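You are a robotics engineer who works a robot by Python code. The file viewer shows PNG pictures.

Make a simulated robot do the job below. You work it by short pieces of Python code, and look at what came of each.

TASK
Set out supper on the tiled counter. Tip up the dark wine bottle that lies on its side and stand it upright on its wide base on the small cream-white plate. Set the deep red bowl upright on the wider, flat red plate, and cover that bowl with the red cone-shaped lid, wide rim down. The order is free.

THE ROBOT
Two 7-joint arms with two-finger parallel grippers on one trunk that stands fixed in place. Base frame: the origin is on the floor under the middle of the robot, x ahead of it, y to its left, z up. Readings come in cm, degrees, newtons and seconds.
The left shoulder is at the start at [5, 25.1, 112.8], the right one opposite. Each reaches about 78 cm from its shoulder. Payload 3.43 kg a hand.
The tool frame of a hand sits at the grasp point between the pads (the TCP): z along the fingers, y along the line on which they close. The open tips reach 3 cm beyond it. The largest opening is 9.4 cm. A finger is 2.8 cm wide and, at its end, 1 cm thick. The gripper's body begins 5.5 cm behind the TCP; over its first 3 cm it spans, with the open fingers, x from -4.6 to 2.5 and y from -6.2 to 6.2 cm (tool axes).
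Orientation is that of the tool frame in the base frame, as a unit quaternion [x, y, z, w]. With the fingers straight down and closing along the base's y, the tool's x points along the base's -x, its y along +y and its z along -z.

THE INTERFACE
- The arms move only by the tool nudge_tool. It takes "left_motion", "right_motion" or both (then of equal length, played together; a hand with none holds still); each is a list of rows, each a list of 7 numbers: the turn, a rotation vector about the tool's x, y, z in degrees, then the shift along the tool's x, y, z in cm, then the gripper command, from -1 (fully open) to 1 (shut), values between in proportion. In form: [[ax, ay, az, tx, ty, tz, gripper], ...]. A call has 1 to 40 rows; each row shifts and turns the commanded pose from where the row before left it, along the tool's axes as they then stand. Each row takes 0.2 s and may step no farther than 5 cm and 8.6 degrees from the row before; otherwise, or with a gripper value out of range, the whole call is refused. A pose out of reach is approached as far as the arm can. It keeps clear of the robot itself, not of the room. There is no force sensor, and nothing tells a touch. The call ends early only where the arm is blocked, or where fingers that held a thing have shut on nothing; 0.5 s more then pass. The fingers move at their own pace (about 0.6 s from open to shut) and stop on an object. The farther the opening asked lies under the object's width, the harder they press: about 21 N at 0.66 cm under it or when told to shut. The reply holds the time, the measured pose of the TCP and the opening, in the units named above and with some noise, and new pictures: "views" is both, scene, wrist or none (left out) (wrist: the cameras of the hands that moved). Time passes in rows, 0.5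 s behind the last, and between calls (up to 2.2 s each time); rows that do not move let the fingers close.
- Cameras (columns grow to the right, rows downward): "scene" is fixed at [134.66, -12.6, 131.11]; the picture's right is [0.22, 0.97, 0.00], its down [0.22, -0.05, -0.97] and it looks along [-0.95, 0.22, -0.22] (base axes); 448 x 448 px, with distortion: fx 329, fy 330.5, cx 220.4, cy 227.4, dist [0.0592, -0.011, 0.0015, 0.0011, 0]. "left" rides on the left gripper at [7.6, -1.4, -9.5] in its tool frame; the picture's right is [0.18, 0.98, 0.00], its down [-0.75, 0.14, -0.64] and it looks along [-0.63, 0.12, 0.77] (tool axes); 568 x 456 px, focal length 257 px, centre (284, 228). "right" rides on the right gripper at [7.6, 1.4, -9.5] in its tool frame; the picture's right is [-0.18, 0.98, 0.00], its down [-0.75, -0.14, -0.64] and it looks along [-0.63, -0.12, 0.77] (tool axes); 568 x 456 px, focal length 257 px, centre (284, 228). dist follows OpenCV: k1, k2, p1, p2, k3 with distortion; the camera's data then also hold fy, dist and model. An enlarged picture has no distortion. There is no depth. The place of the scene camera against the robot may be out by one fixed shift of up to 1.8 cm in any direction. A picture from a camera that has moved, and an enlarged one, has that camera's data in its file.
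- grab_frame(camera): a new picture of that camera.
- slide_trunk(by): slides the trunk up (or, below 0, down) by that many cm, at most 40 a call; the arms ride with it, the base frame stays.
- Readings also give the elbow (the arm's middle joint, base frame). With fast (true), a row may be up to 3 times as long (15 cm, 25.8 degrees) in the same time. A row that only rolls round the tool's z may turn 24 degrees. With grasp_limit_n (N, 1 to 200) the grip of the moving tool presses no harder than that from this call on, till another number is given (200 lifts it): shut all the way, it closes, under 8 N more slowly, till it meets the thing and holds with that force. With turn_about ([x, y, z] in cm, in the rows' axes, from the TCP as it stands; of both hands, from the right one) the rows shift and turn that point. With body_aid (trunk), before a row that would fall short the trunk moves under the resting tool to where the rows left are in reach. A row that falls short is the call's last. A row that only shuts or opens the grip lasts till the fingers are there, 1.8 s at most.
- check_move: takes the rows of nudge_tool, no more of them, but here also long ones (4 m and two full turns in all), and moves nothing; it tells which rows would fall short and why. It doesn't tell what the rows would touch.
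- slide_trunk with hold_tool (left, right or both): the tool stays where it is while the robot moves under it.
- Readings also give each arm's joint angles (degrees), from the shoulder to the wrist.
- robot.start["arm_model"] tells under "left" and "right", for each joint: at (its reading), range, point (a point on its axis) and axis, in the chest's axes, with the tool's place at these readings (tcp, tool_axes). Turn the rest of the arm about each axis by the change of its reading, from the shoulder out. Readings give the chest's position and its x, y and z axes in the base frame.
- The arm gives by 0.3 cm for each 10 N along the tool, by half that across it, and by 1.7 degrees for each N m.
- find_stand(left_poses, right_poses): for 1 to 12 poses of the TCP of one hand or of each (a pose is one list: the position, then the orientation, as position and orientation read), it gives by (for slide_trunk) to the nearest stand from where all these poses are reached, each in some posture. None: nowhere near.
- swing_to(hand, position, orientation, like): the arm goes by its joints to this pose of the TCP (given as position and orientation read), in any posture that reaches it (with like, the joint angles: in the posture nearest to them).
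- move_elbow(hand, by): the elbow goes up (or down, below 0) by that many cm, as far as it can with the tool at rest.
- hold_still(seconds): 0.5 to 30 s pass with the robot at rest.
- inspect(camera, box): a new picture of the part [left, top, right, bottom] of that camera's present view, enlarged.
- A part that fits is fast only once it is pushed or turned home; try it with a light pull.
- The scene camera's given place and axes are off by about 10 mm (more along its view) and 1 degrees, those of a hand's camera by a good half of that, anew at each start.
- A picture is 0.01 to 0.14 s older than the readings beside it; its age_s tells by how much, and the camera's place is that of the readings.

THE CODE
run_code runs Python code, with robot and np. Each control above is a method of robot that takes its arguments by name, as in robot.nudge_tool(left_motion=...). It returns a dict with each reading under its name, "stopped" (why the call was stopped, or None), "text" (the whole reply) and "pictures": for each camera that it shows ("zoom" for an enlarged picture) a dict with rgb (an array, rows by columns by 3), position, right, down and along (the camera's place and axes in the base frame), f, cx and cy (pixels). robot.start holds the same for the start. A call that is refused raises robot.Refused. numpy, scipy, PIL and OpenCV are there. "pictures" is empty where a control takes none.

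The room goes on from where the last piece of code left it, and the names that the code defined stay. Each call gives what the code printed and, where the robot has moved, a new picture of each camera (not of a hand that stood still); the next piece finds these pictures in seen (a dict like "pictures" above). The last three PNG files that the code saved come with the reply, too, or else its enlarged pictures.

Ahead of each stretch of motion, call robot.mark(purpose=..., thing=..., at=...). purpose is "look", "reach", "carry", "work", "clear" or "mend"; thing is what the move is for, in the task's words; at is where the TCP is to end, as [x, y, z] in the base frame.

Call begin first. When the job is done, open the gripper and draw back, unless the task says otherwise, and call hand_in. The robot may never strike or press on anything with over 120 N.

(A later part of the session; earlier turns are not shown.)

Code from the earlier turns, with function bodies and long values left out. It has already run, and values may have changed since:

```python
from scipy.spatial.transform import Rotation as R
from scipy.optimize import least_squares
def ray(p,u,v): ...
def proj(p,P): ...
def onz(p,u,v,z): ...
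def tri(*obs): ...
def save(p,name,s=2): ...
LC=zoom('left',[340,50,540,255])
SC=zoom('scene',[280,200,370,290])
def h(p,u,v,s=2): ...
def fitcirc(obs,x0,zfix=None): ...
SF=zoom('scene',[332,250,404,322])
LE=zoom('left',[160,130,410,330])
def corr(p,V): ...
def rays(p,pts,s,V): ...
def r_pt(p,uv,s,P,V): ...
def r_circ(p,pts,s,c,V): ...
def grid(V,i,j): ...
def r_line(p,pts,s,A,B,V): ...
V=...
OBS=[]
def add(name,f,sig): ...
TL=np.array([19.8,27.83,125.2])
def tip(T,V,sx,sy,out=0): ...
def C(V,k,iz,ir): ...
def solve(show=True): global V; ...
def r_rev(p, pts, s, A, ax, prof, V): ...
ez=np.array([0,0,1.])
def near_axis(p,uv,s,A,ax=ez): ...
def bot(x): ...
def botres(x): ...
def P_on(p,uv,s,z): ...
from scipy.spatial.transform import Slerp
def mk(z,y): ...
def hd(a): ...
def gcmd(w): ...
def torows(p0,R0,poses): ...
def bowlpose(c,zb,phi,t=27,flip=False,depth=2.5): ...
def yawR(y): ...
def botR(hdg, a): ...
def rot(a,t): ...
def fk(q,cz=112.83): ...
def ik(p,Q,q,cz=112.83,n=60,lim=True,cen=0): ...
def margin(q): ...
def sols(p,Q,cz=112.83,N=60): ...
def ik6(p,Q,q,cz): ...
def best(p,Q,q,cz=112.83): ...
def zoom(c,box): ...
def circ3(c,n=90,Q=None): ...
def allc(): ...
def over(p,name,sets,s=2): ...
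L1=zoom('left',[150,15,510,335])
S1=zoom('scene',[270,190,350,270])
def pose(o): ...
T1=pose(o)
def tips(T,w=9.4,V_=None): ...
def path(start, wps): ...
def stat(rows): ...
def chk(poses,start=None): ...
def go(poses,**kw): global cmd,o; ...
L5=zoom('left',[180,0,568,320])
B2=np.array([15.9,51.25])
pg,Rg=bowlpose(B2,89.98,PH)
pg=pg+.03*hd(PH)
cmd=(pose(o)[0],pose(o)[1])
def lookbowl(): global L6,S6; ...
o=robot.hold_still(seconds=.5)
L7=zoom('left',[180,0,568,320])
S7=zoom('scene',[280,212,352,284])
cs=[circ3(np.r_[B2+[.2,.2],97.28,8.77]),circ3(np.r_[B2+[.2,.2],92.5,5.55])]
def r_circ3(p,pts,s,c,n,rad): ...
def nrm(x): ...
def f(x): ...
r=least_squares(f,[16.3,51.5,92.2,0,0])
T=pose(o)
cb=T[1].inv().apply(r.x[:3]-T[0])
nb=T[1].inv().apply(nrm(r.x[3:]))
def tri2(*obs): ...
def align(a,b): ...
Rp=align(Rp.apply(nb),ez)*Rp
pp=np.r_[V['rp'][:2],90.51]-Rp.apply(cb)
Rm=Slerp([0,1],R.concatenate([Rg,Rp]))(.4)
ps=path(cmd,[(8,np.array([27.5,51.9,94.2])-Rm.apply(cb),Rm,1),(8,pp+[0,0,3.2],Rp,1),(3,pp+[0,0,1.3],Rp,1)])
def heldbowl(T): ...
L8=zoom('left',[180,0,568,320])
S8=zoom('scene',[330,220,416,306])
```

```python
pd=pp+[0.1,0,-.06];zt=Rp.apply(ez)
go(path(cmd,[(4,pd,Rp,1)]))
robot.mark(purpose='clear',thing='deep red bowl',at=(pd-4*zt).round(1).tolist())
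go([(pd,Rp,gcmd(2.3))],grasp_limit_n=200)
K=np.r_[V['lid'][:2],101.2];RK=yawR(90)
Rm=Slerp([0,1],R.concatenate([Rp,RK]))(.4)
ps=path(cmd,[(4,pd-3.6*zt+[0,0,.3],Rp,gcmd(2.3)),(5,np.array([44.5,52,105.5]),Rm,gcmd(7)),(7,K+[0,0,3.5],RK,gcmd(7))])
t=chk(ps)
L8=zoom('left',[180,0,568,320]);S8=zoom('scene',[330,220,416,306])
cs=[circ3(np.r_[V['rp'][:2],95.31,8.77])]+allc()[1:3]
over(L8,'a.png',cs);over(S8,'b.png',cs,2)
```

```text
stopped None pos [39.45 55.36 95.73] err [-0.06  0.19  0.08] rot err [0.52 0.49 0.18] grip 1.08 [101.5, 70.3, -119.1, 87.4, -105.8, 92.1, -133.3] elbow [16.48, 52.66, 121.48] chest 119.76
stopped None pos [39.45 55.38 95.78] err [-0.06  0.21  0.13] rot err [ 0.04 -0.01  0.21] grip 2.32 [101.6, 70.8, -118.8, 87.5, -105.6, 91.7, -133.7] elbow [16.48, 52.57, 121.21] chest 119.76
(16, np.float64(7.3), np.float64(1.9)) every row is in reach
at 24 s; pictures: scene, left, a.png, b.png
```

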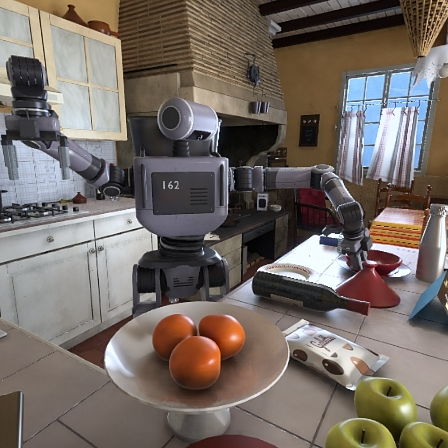

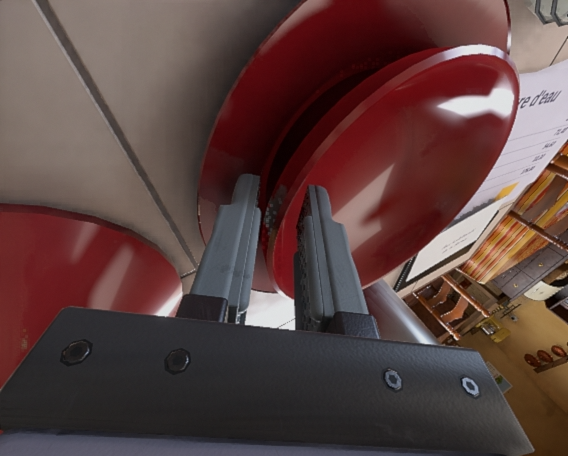

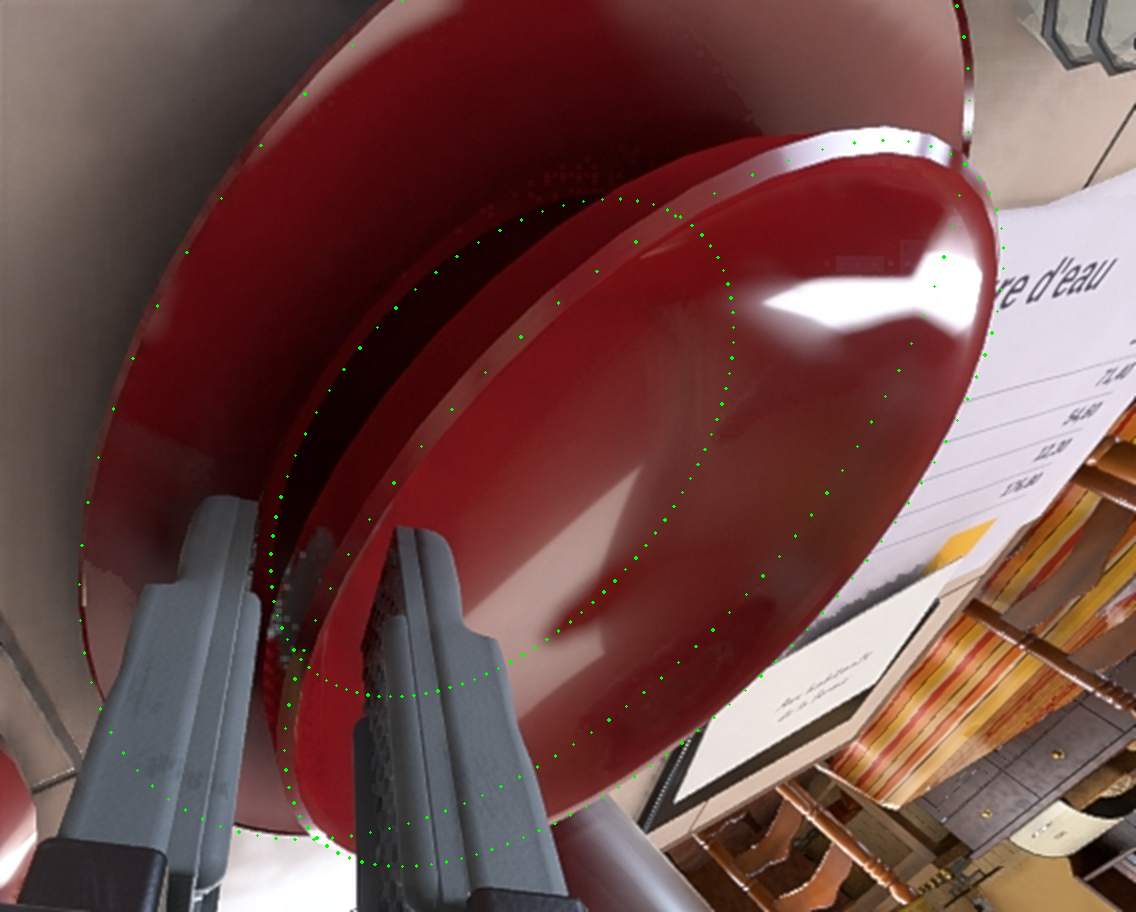

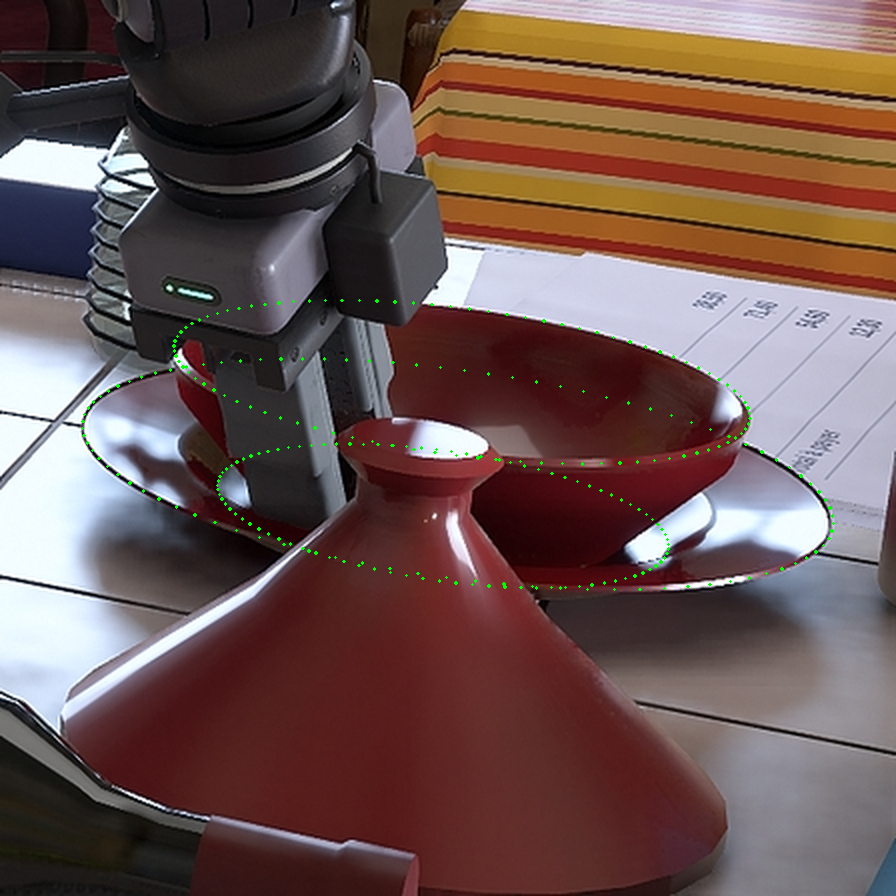

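```python
robot.mark(purpose='reach',thing='red cone-shaped lid',at=K.round(1).tolist())
go(ps)
L9=zoom('left',[90,0,490,320]);S9=zoom('scene',[330,215,426,311])
over(L9,'a.png',allc()[1:]+[circ3(C(V,'lid',5,6),40)]);over(S9,'b.png',cs+[tips(pose(o),7)],3)
```

```text
stopped None pos [ 53.08  48.89 104.6 ] err [ 0.04  0.04 -0.1 ] rot err [-0.08  0.08  0.16] grip 6.96 [102.1, 52.5, -105.0, 54.7, -81.0, 90.0, -88.6] elbow [24.19, 47.53, 123.23] chest 119.69
at 27 s; pictures: scene, left, a.png, b.png
```

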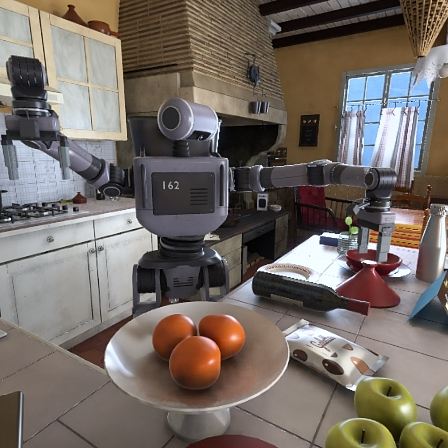

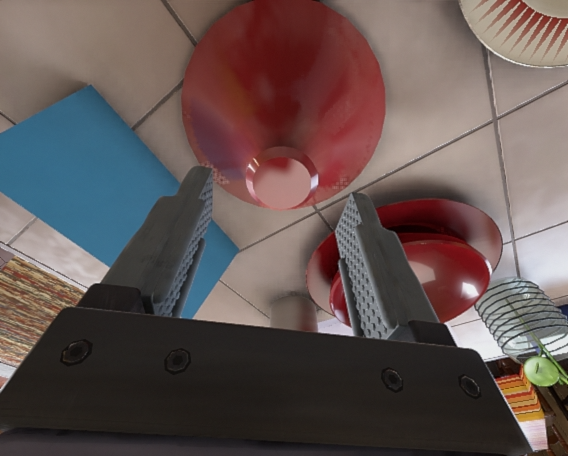

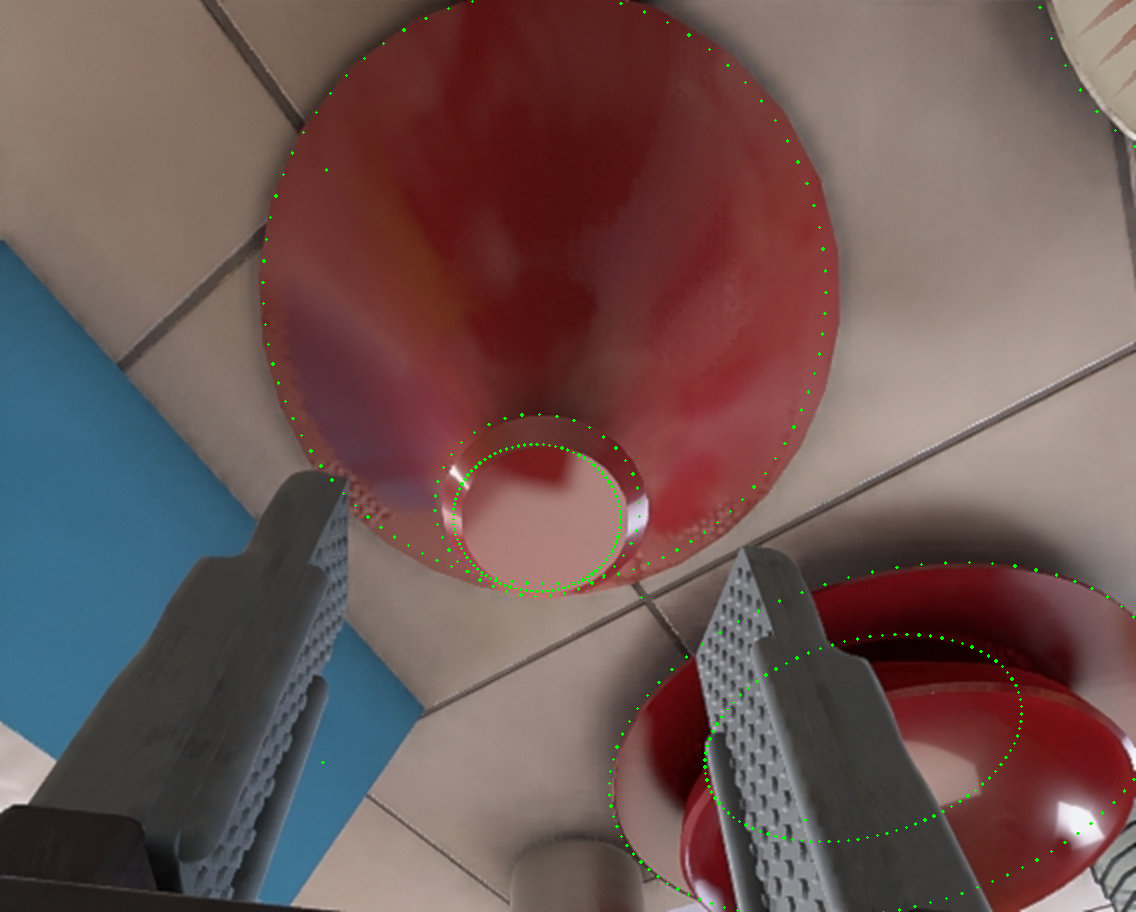

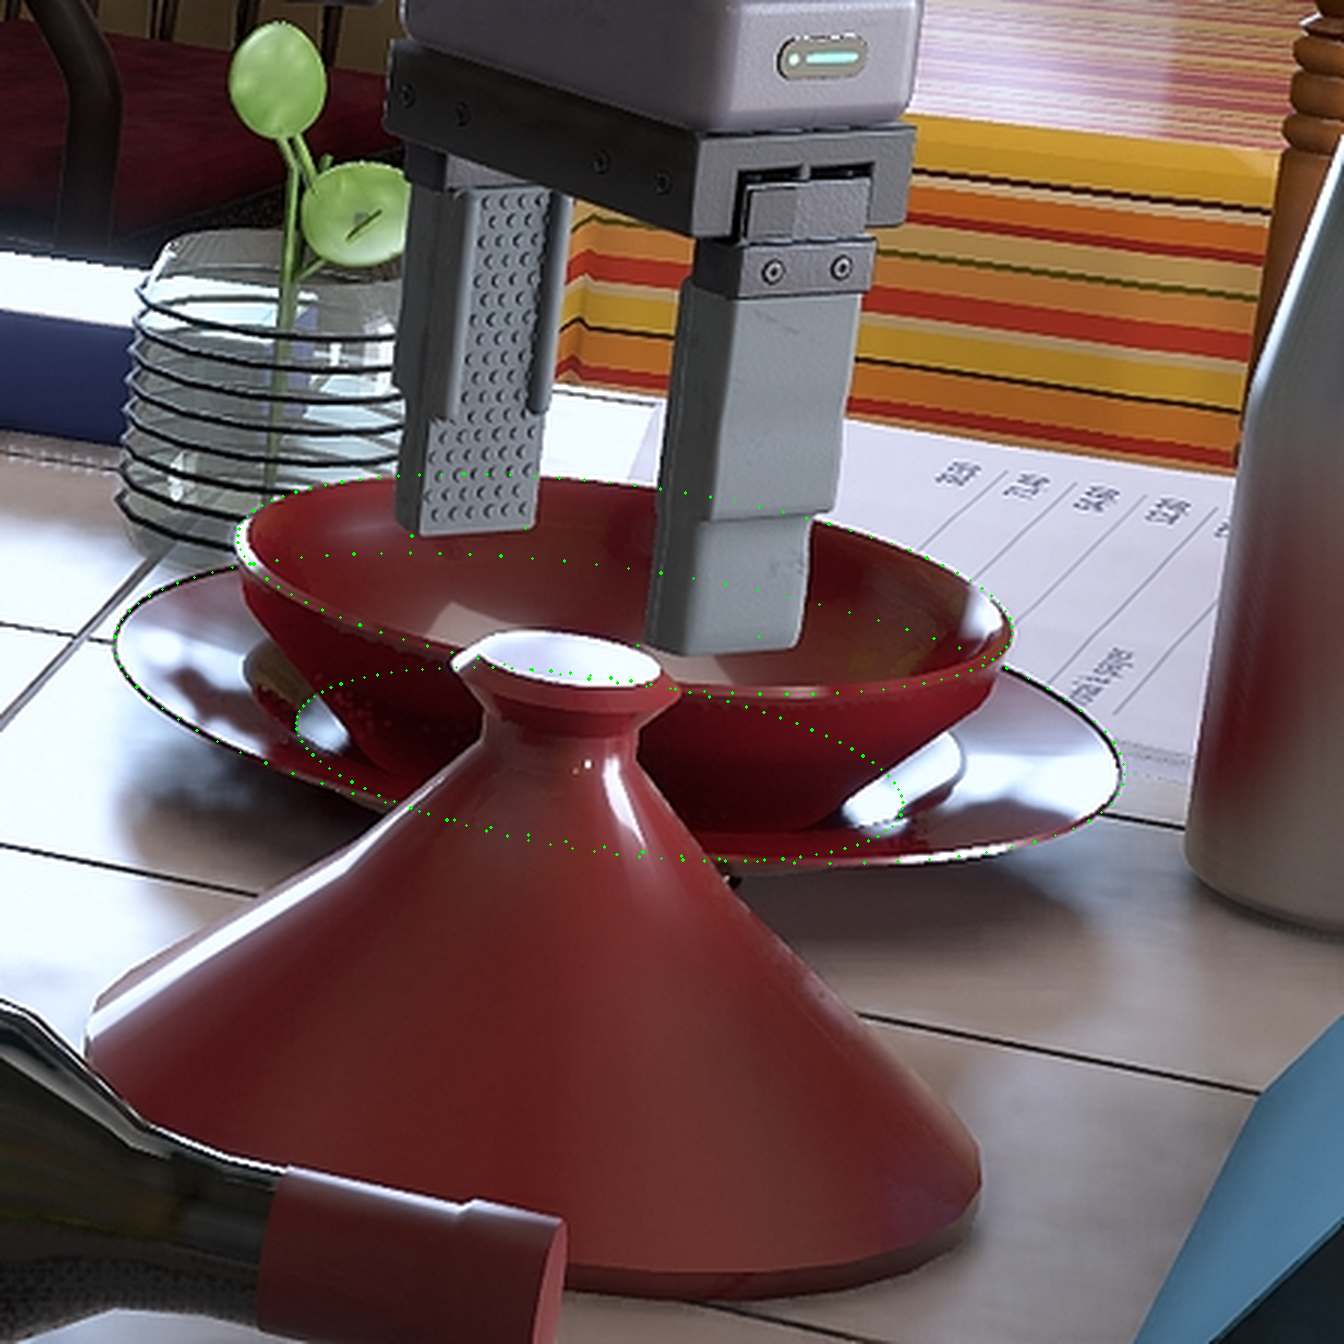

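```python
T9=pose(o)
V['b2']=np.array([35.7,63.3,95.3]);V['lidh']=np.array([.6])
OBS=[x for x in OBS if x[0] not in('fingL',)]
add('fingL',lambda V:np.concatenate([r_pt(LE,uv,2,tip(TL,V,sx,sy),V) for uv,sx,sy in [((123,157),-1,-1),((136,362),1,-1),((972,302),-1,1),((888,472),1,1)]]),.08)
_L1,_L5,_L8,_L9,_S9,_S1=L1,L5,L8,L9,S9,S1
add('grid2',lambda V:np.concatenate([r_pt(p,uv,2,grid(V,i,j),V) for p,uv,i,j in [(_L1,(290,572),0,0),(_L1,(331,830),1,0),(_L5,(48,648),0,0),(_L9,(645,598),1,0)]]),.06)
add('card2',lambda V:r_pt(_L9,(4,240),2,V['card'],V),.08)
add('f9',lambda V:np.concatenate([r_pt(_S9,uv,3,tips(T9,6.96,V)[i],V) for uv,i in [((645,645),1),((536,527),2),((419,536),3)]]+[r_pt(_S1,uv,2,tips(T1,9.4,V)[i],V) for uv,i in [((463,496),2),((387,481),3)]]),.08)
add('knob2',lambda V:np.r_[r_circ(_L9,[(462,530),(480,567),(545,591),(600,574),(628,518),(612,474),(575,451)],2,C(V,'lid',3,4),V),r_circ(_L9,[(441,515),(470,445),(545,415),(615,442),(648,512)],2,C(V,'lid',5,6),V)],.06)
add('lid2',lambda V:r_circ(_L9,[(260,290),(272,195),(305,122),(365,55),(450,6),(690,22),(770,95),(820,180),(840,300),(815,425),(760,505),(680,564),(280,410),(400,552)],2,np.r_[V['lid'][:2],V['zc'][0]+V['lidh'][0],V['lid'][2]],V),.06)
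add('lid3',lambda V:r_circ(SF,[(720,1038),(830,1047),(960,1047),(1080,1030),(1180,1000),(1245,960)],3,np.r_[V['lid'][:2],V['zc'][0]+V['lidh'][0],V['lid'][2]],V),.06)
add('b2',lambda V:np.r_[r_circ(_S9,[(234,540),(265,503),(330,483),(390,477),(560,480),(650,489),(830,527),(930,563),(995,605),(1013,632),(985,666),(900,690),(800,697),(700,694),(440,654),(340,621),(270,585)],3,np.r_[V['b2'],V['bowl'][3]],V),
   r_circ(_L8,[(780,148),(830,132),(890,126),(940,138),(985,185),(998,260),(985,355),(940,470),(850,600),(750,698),(640,776),(560,822),(640,226),(520,322),(420,433)],2,np.r_[V['b2'],V['bowl'][3]],V),
   r_circ(_L9,[(682,840),(697,795),(900,686),(980,682),(1060,694),(1120,730)],2,np.r_[V['b2'],V['bowl'][3]],V)],.08)
solve()
```

```text
cS [-0.79 -0.52  2.21 -0.22 -0.25 -0.37] +- [0.22 0.12 0.09 0.06 0.11 0.04]
cL [ 0.4  -0.68  0.72  0.05 -0.36 -0.42] +- [0.04 0.05 0.07 0.05 0.06 0.08]
zc [90.] +- [0.06]
grid [35.11 44.72 44.99 17.51 17.05] +- [0.04 0.04 0.1  0.04 0.03]
fing [4.77 1.35 2.98] +- [0.03 0.03 0.05]
card [68.69 48.54 90.03] +- [0.06 0.07 0.08]
lid [52.9  48.83  8.59 99.98  1.72 99.59  2.16] +- [0.03 0.04 0.02 0.06 0.02 0.07 0.02]
bowl [21.47 48.39 94.79  8.78  5.59] +- [0.05 0.06 0.07 0.02 0.41]
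rp [35.6  63.27 92.24 11.46 90.51  6.94] +- [0.05 0.06 0.07 0.03 0.07 0.04]
wp [37.69 30.86 92.11  9.98 90.55  5.96] +- [0.05 0.04 0.07 0.03 0.07 0.03]
b2 [35.74 63.14 95.33] +- [0.06 0.07 0.06]
lidh [0.63] +- [0.04]
{'priorS': 0.647, 'priorL': 1.116, 'fingp': 0.763, 'fingS': 0.034, 'grid': 0.037, 'card': 0.005, 'bowl': 0.054, 'bowlfoot': 0.019, 'rp': 0.061, 'wp': 0.032, 'rpf': 0.041, 'wpf': 0.022, 'lid': 0.051, 'knob': 0.037, 'knobw': 0.027, 'fingL': 0.025, 'grid2': 0.012, 'card2': 0.018, 'f9': 0.038, 'knob2': 0.02, 'lid2': 0.039, 'lid3': 0.046, 'b2': 0.078}
at 27 s; pictures: none, as the robot has not moved
```

```python
K=np.r_[V['lid'][:2],101.15]
robot.mark(purpose='reach',thing='red cone-shaped lid',at=K.round(1).tolist())
go(path(cmd,[(4,K,RK,gcmd(5.8))]))
if o['stopped'] is None and np.linalg.norm(pose(o)[0]-K)<.4:
    go([(K,RK,1)],grasp_limit_n=7)
TK=pose(o)
def lidc(c,Q=None):
    Q=Q or R.identity();l=V['lid']
    return [circ3(np.r_[c+Q.apply([0,0,hh]),rr],n,Q) for hh,rr,n in [(0,l[2],60),(.63,l[2],90),(9.98,l[4],30),(9.59,l[6],30)]]
L10=zoom('left',[90,0,490,320]);S10=zoom('scene',[330,215,426,311])
over(L10,'a.png',lidc(np.r_[V['lid'][:2],90])[1:]);over(S10,'b.png',lidc(np.r_[V['lid'][:2],90]),2)
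```

```text
stopped None pos [ 52.96  48.84 101.29] err [0.06 0.01 0.14] rot err [0.   0.16 0.16] grip 5.75 [98.4, 53.1, -105.1, 55.9, -81.2, 86.1, -88.1] elbow [24.44, 47.85, 122.19] chest 119.69
stopped None pos [ 52.97  48.85 101.3 ] err [0.07 0.02 0.15] rot err [-0.08  0.08  0.16] grip 4.23 [98.4, 53.1, -105.1, 55.9, -81.2, 86.1, -88.1] elbow [24.44, 47.85, 122.19] chest 119.69
at 30 s; pictures: scene, left, a.png, b.png
```

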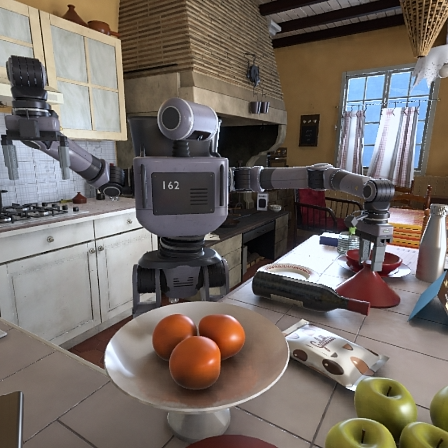

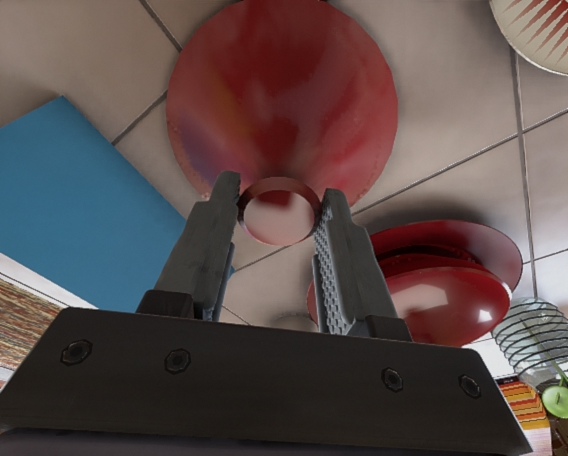

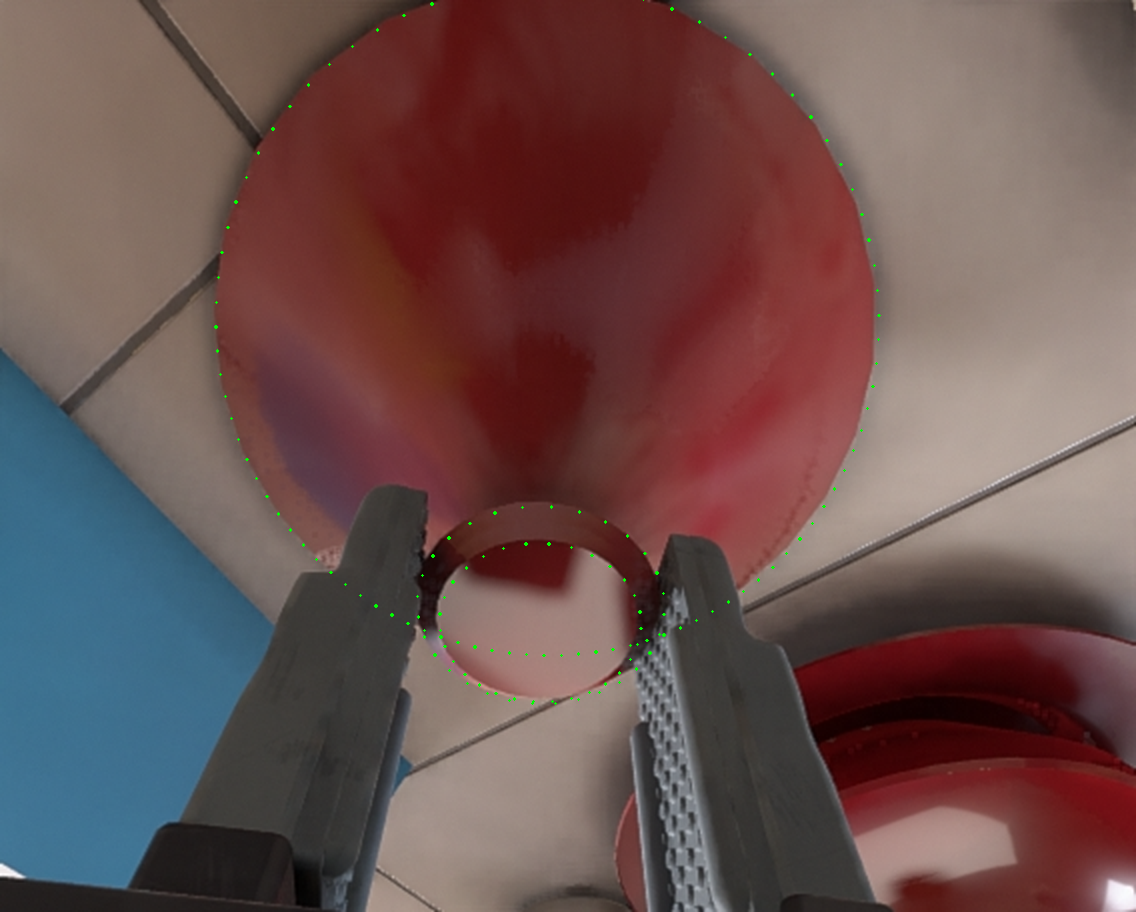

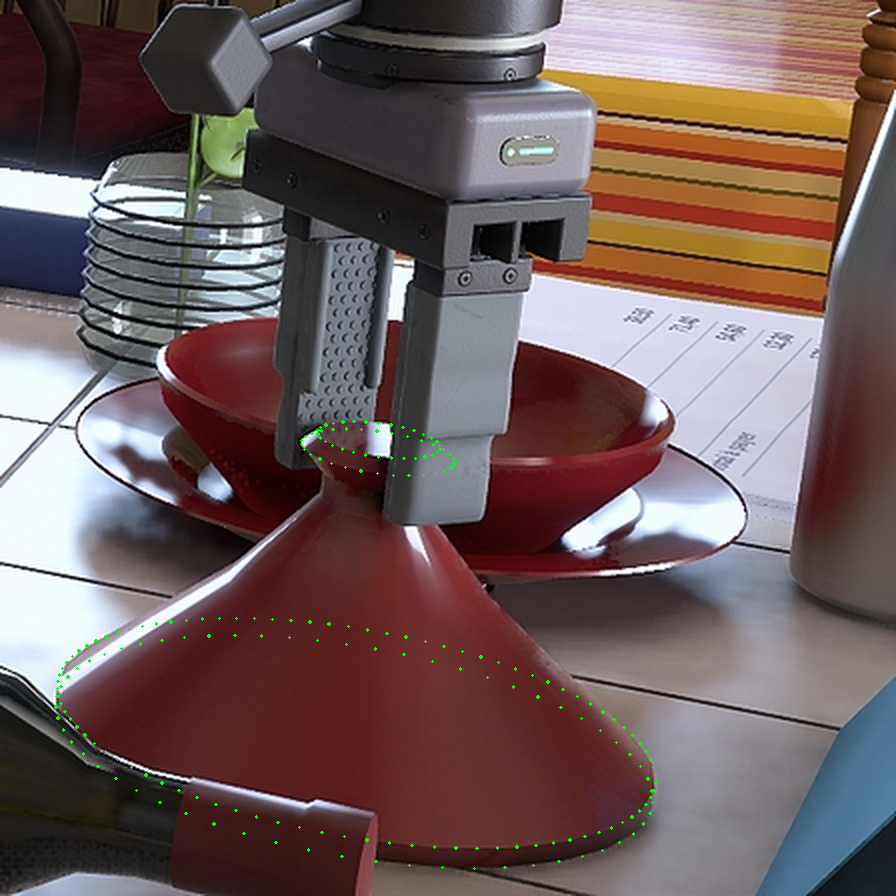

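```python
K2=np.r_[V['b2'][:2],V['b2'][2]+11.3];RK2=yawR(125)
ps=[(K,RK,1)]+path(cmd,[(7,K+[-1.2,1,7.3],yawR(94),1),(10,K2+[.5,-.4,1.9],yawR(124),1),(3,K2+[0,0,.9],RK2,1)])
t=chk(ps+[(K2,RK2,1),(K2+[0,0,4],RK2,1)])
if 'every' in t:
    robot.mark(purpose='carry',thing='red cone-shaped lid',at=K2.round(1).tolist())
    go(ps,grasp_limit_n=15)
def looklid():
    global L11,S11
    L11=zoom('left',[100,0,470,296]);S11=zoom('scene',[334,208,414,288])
    cs=[circ3(np.r_[V['b2'],8.78])]+lidc(pose(o)[0]-[0,0,11.3])[1:]
    over(L11,'a.png',cs);over(S11,'b.png',cs,3)
looklid()
```

```text
(23, np.float64(4.1), np.float64(4.0)) every row is in reach
stopped None pos [ 35.73  63.3  107.5 ] err [-0.01  0.16 -0.03] rot err [-0.   -0.    0.33] grip 4.22 [115.6, 86.3, -104.0, 73.2, -91.8, 101.5, -68.2] elbow [8.56, 54.84, 121.07] chest 119.73
at 35 s; pictures: scene, left, a.png, b.png
```

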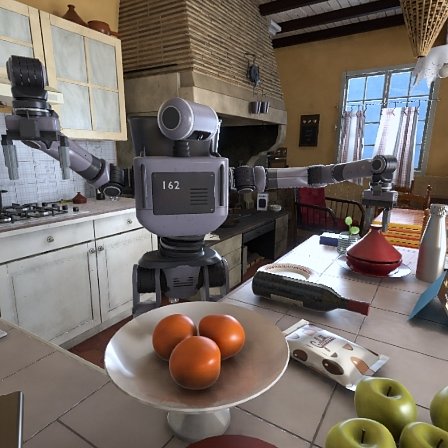

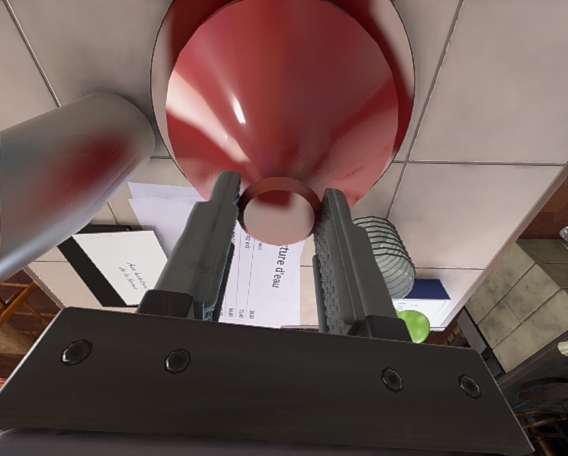

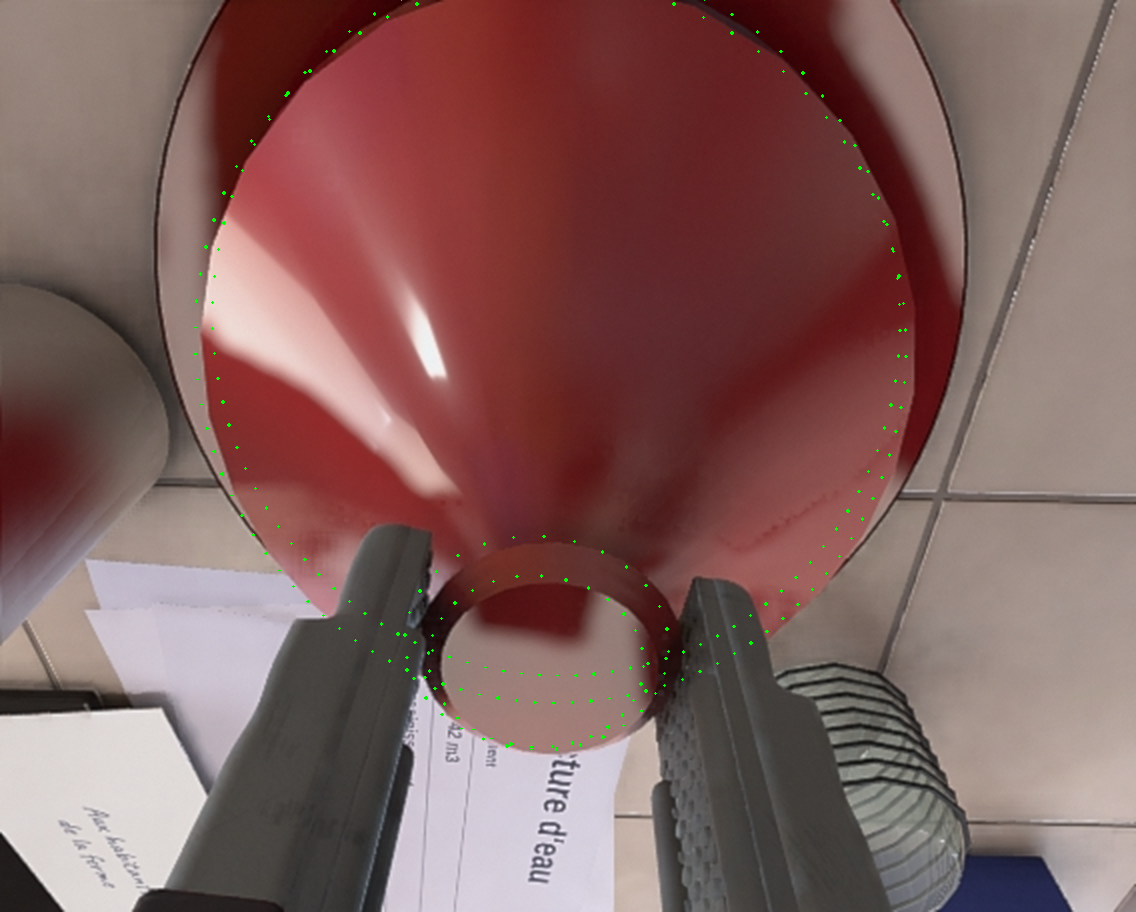

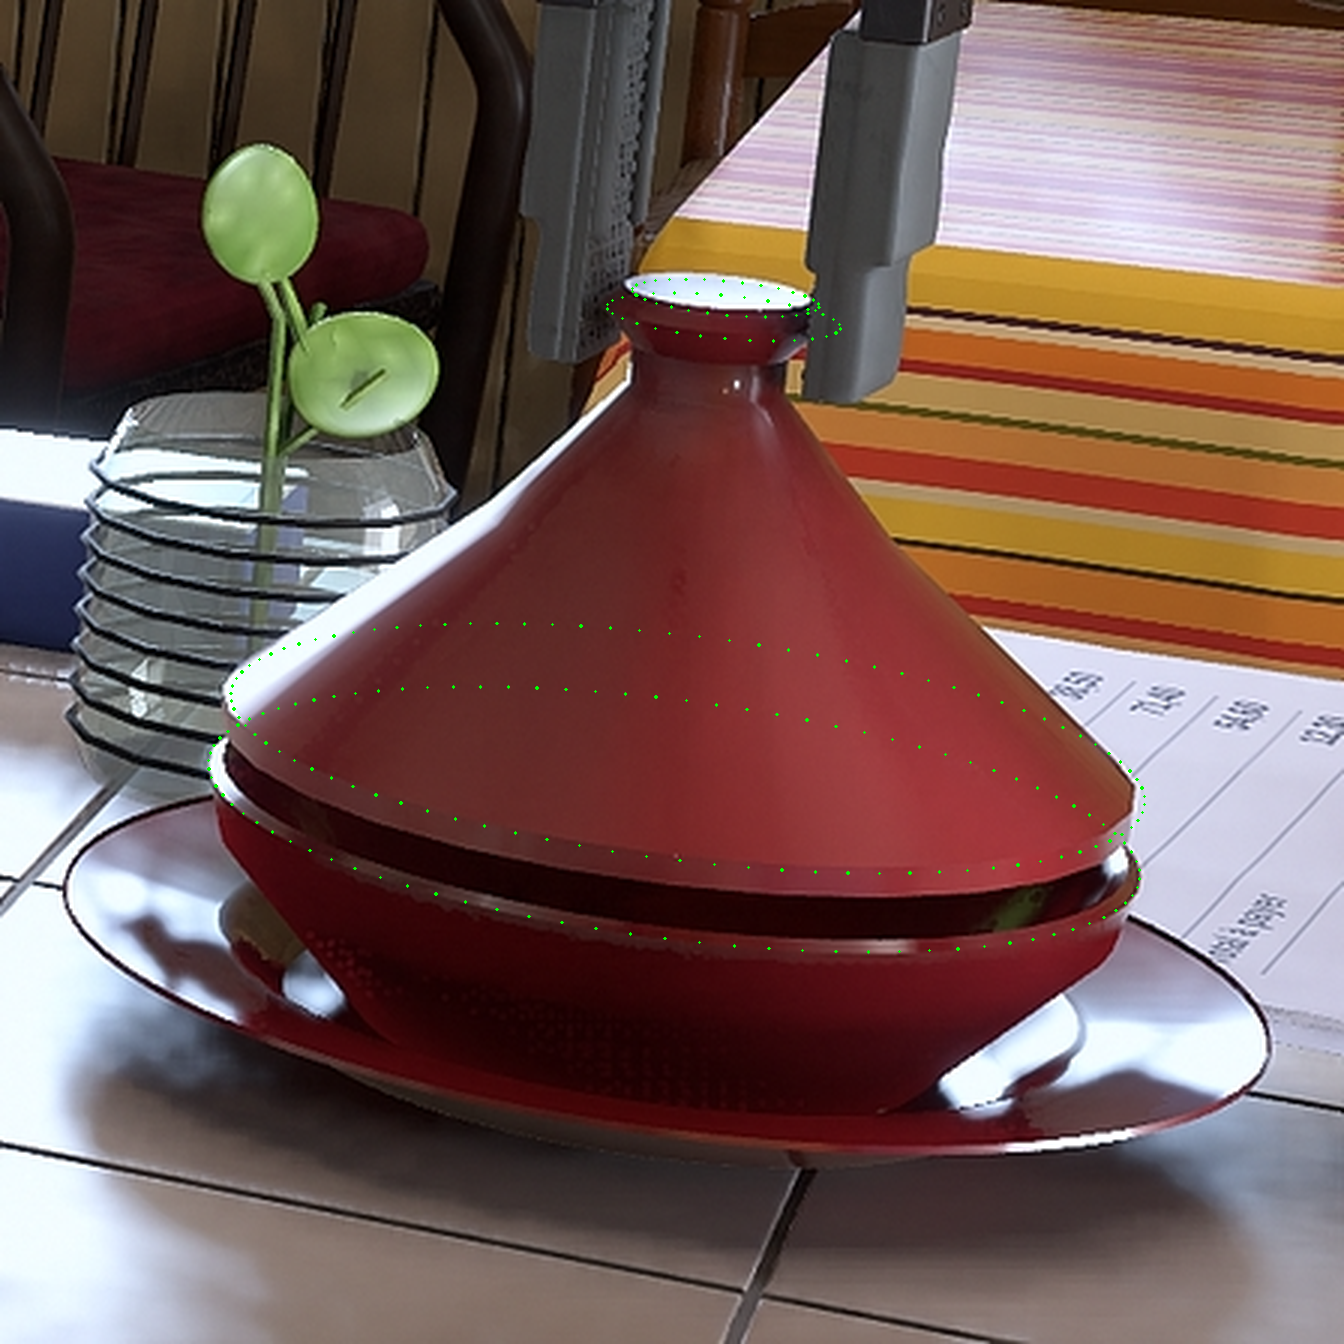

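```python
def f(x):
    n=nrm(x[3:]);c=x[:3]
    return np.r_[r_circ3(S11,[(222,712),(262,768),(350,812),(480,853),(620,881),(760,895),(900,897),(1020,887),(1100,862),(1131,830)],3,c,n,8.57),
     r_circ3(S11,[(624,283),(660,273),(720,274),(785,286),(815,301),(770,311),(700,308),(650,298)],3,c+9.98*n,n,1.72),
     r_circ3(L11,[(202,325),(215,235),(246,158),(303,83),(385,20),(780,55),(850,130),(895,220),(914,310),(912,410),(880,510),(815,600),(210,415),(245,510),(300,590)],2,c+.63*n,n,8.6),
     r_circ3(L11,[(442,665),(470,612),(550,582),(625,607),(658,670),(625,732),(555,753),(475,728)],2,c+9.98*n,n,1.72)]
r=least_squares(f,[35.7,63.2,96.2,0,0]);print('lid',r.x.round(3),np.abs(r.fun).max().round(2));LX=r.x
r=least_squares(lambda x:r_circ(L11,[(222,0),(180,95),(156,230),(165,370),(205,470),(900,0),(945,100),(967,240),(950,385),(905,490)],2,np.r_[x,V['rp'][2:4]],V),[35.6,63.3]);print('plate by hand cam',r.x,V['rp'][:2],r.fun.round(2))
def bright(p,name,g=.6):
    q=dict(p);q['rgb']=(255*(p['rgb']/255.)**g).astype(np.uint8);return q
cs=[circ3(np.r_[V['b2'],8.78],180)]
La=zoom('left',[175,0,275,80]);Lb=zoom('left',[295,0,395,80]);over(bright(La,''),'a.png',cs);over(bright(Lb,''),'b.png',cs)
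```

```text
lid [35.591 63.154 96.305  0.001  0.002] 0.1
plate by hand cam [35.54877887 63.25817479] [35.60461438 63.26855471] [ 0.02 -0.03 -0.04  0.16  0.19  0.08  0.05  0.    0.07  0.12]
at 35 s; pictures: a.png, b.png
```

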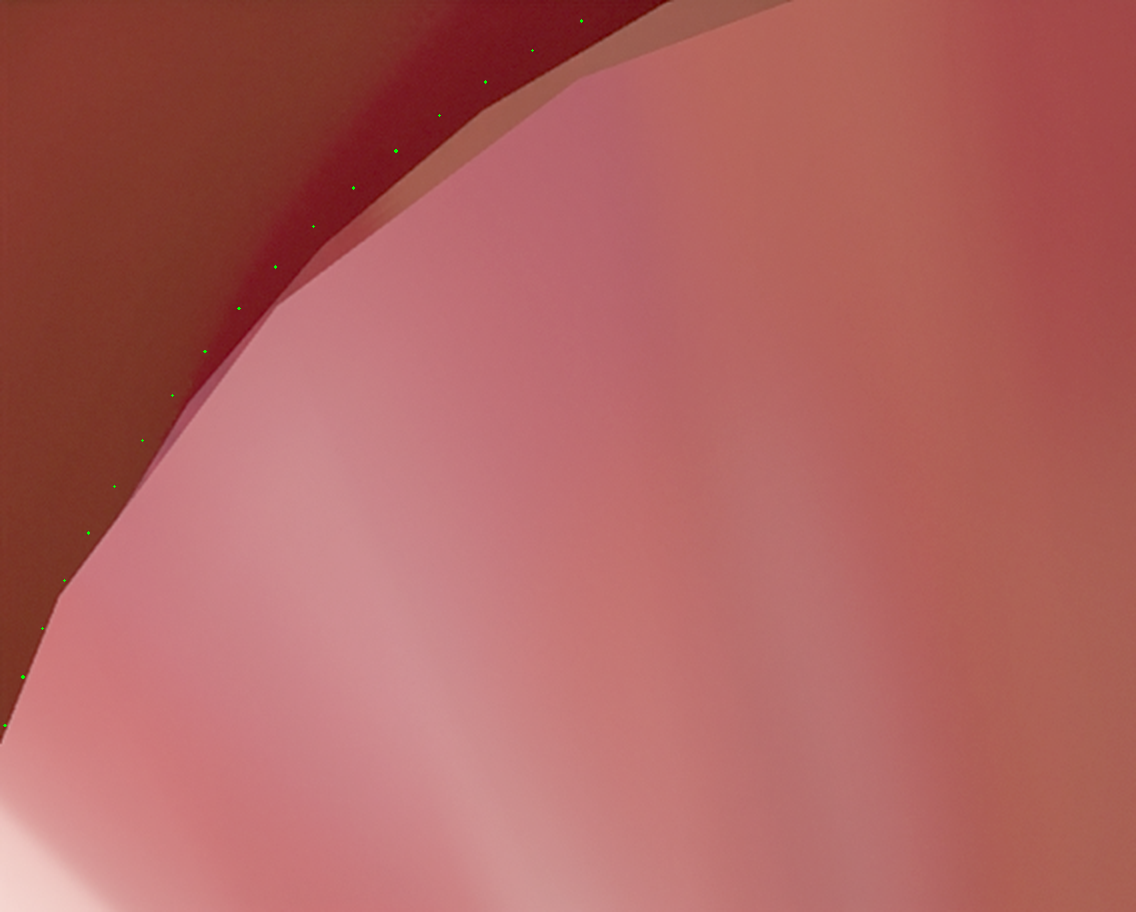

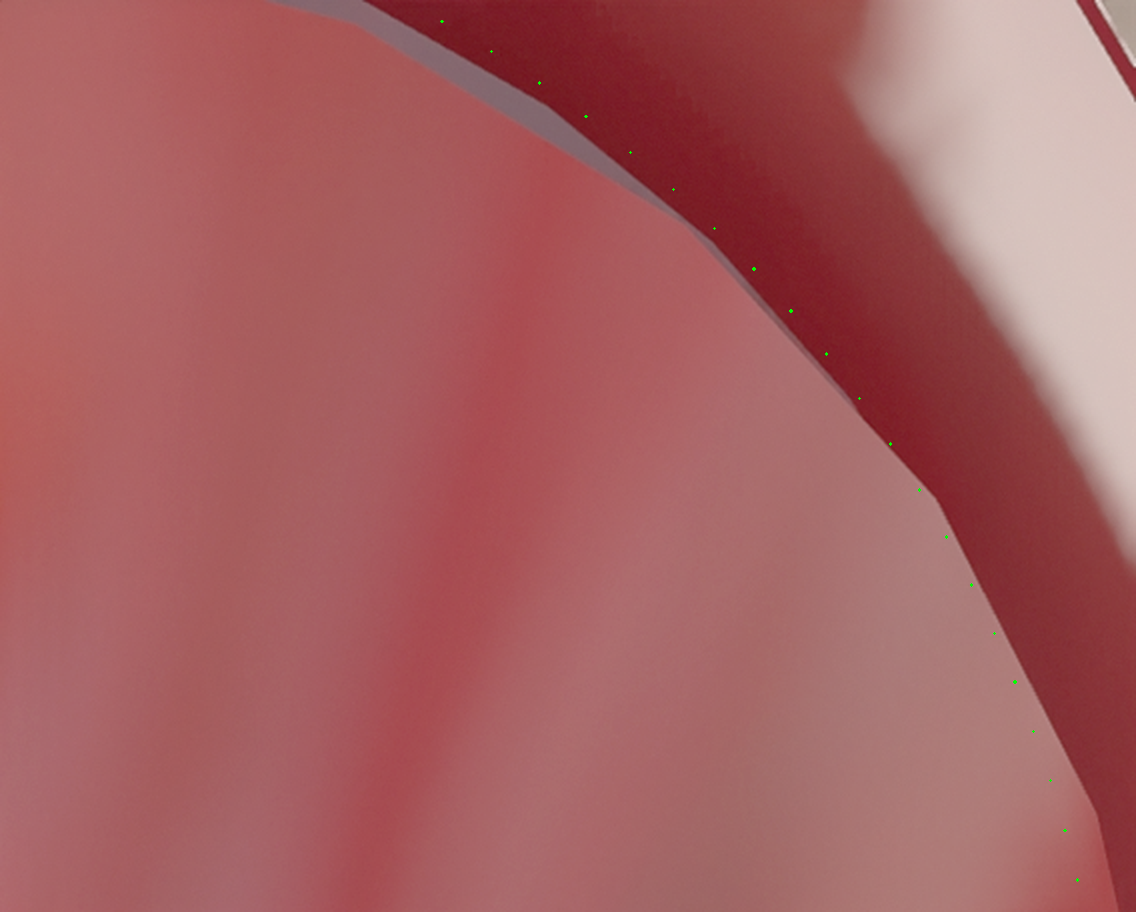

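```python
Kd=cmd[0]+[.08,.03,-1.1]
robot.mark(purpose='carry',thing='red cone-shaped lid',at=Kd.round(1).tolist())
go(path(cmd,[(4,Kd,RK2,1)]))
looklid()
```

```text
stopped None pos [ 35.78  63.23 106.71] err [-0.04  0.06  0.28] rot err [-0.1   0.05  0.33] grip 4.22 [114.2, 86.2, -104.5, 73.0, -91.3, 99.8, -68.3] elbow [8.79, 54.75, 120.89] chest 119.74
at 36 s; pictures: scene, left, a.png, b.png
```

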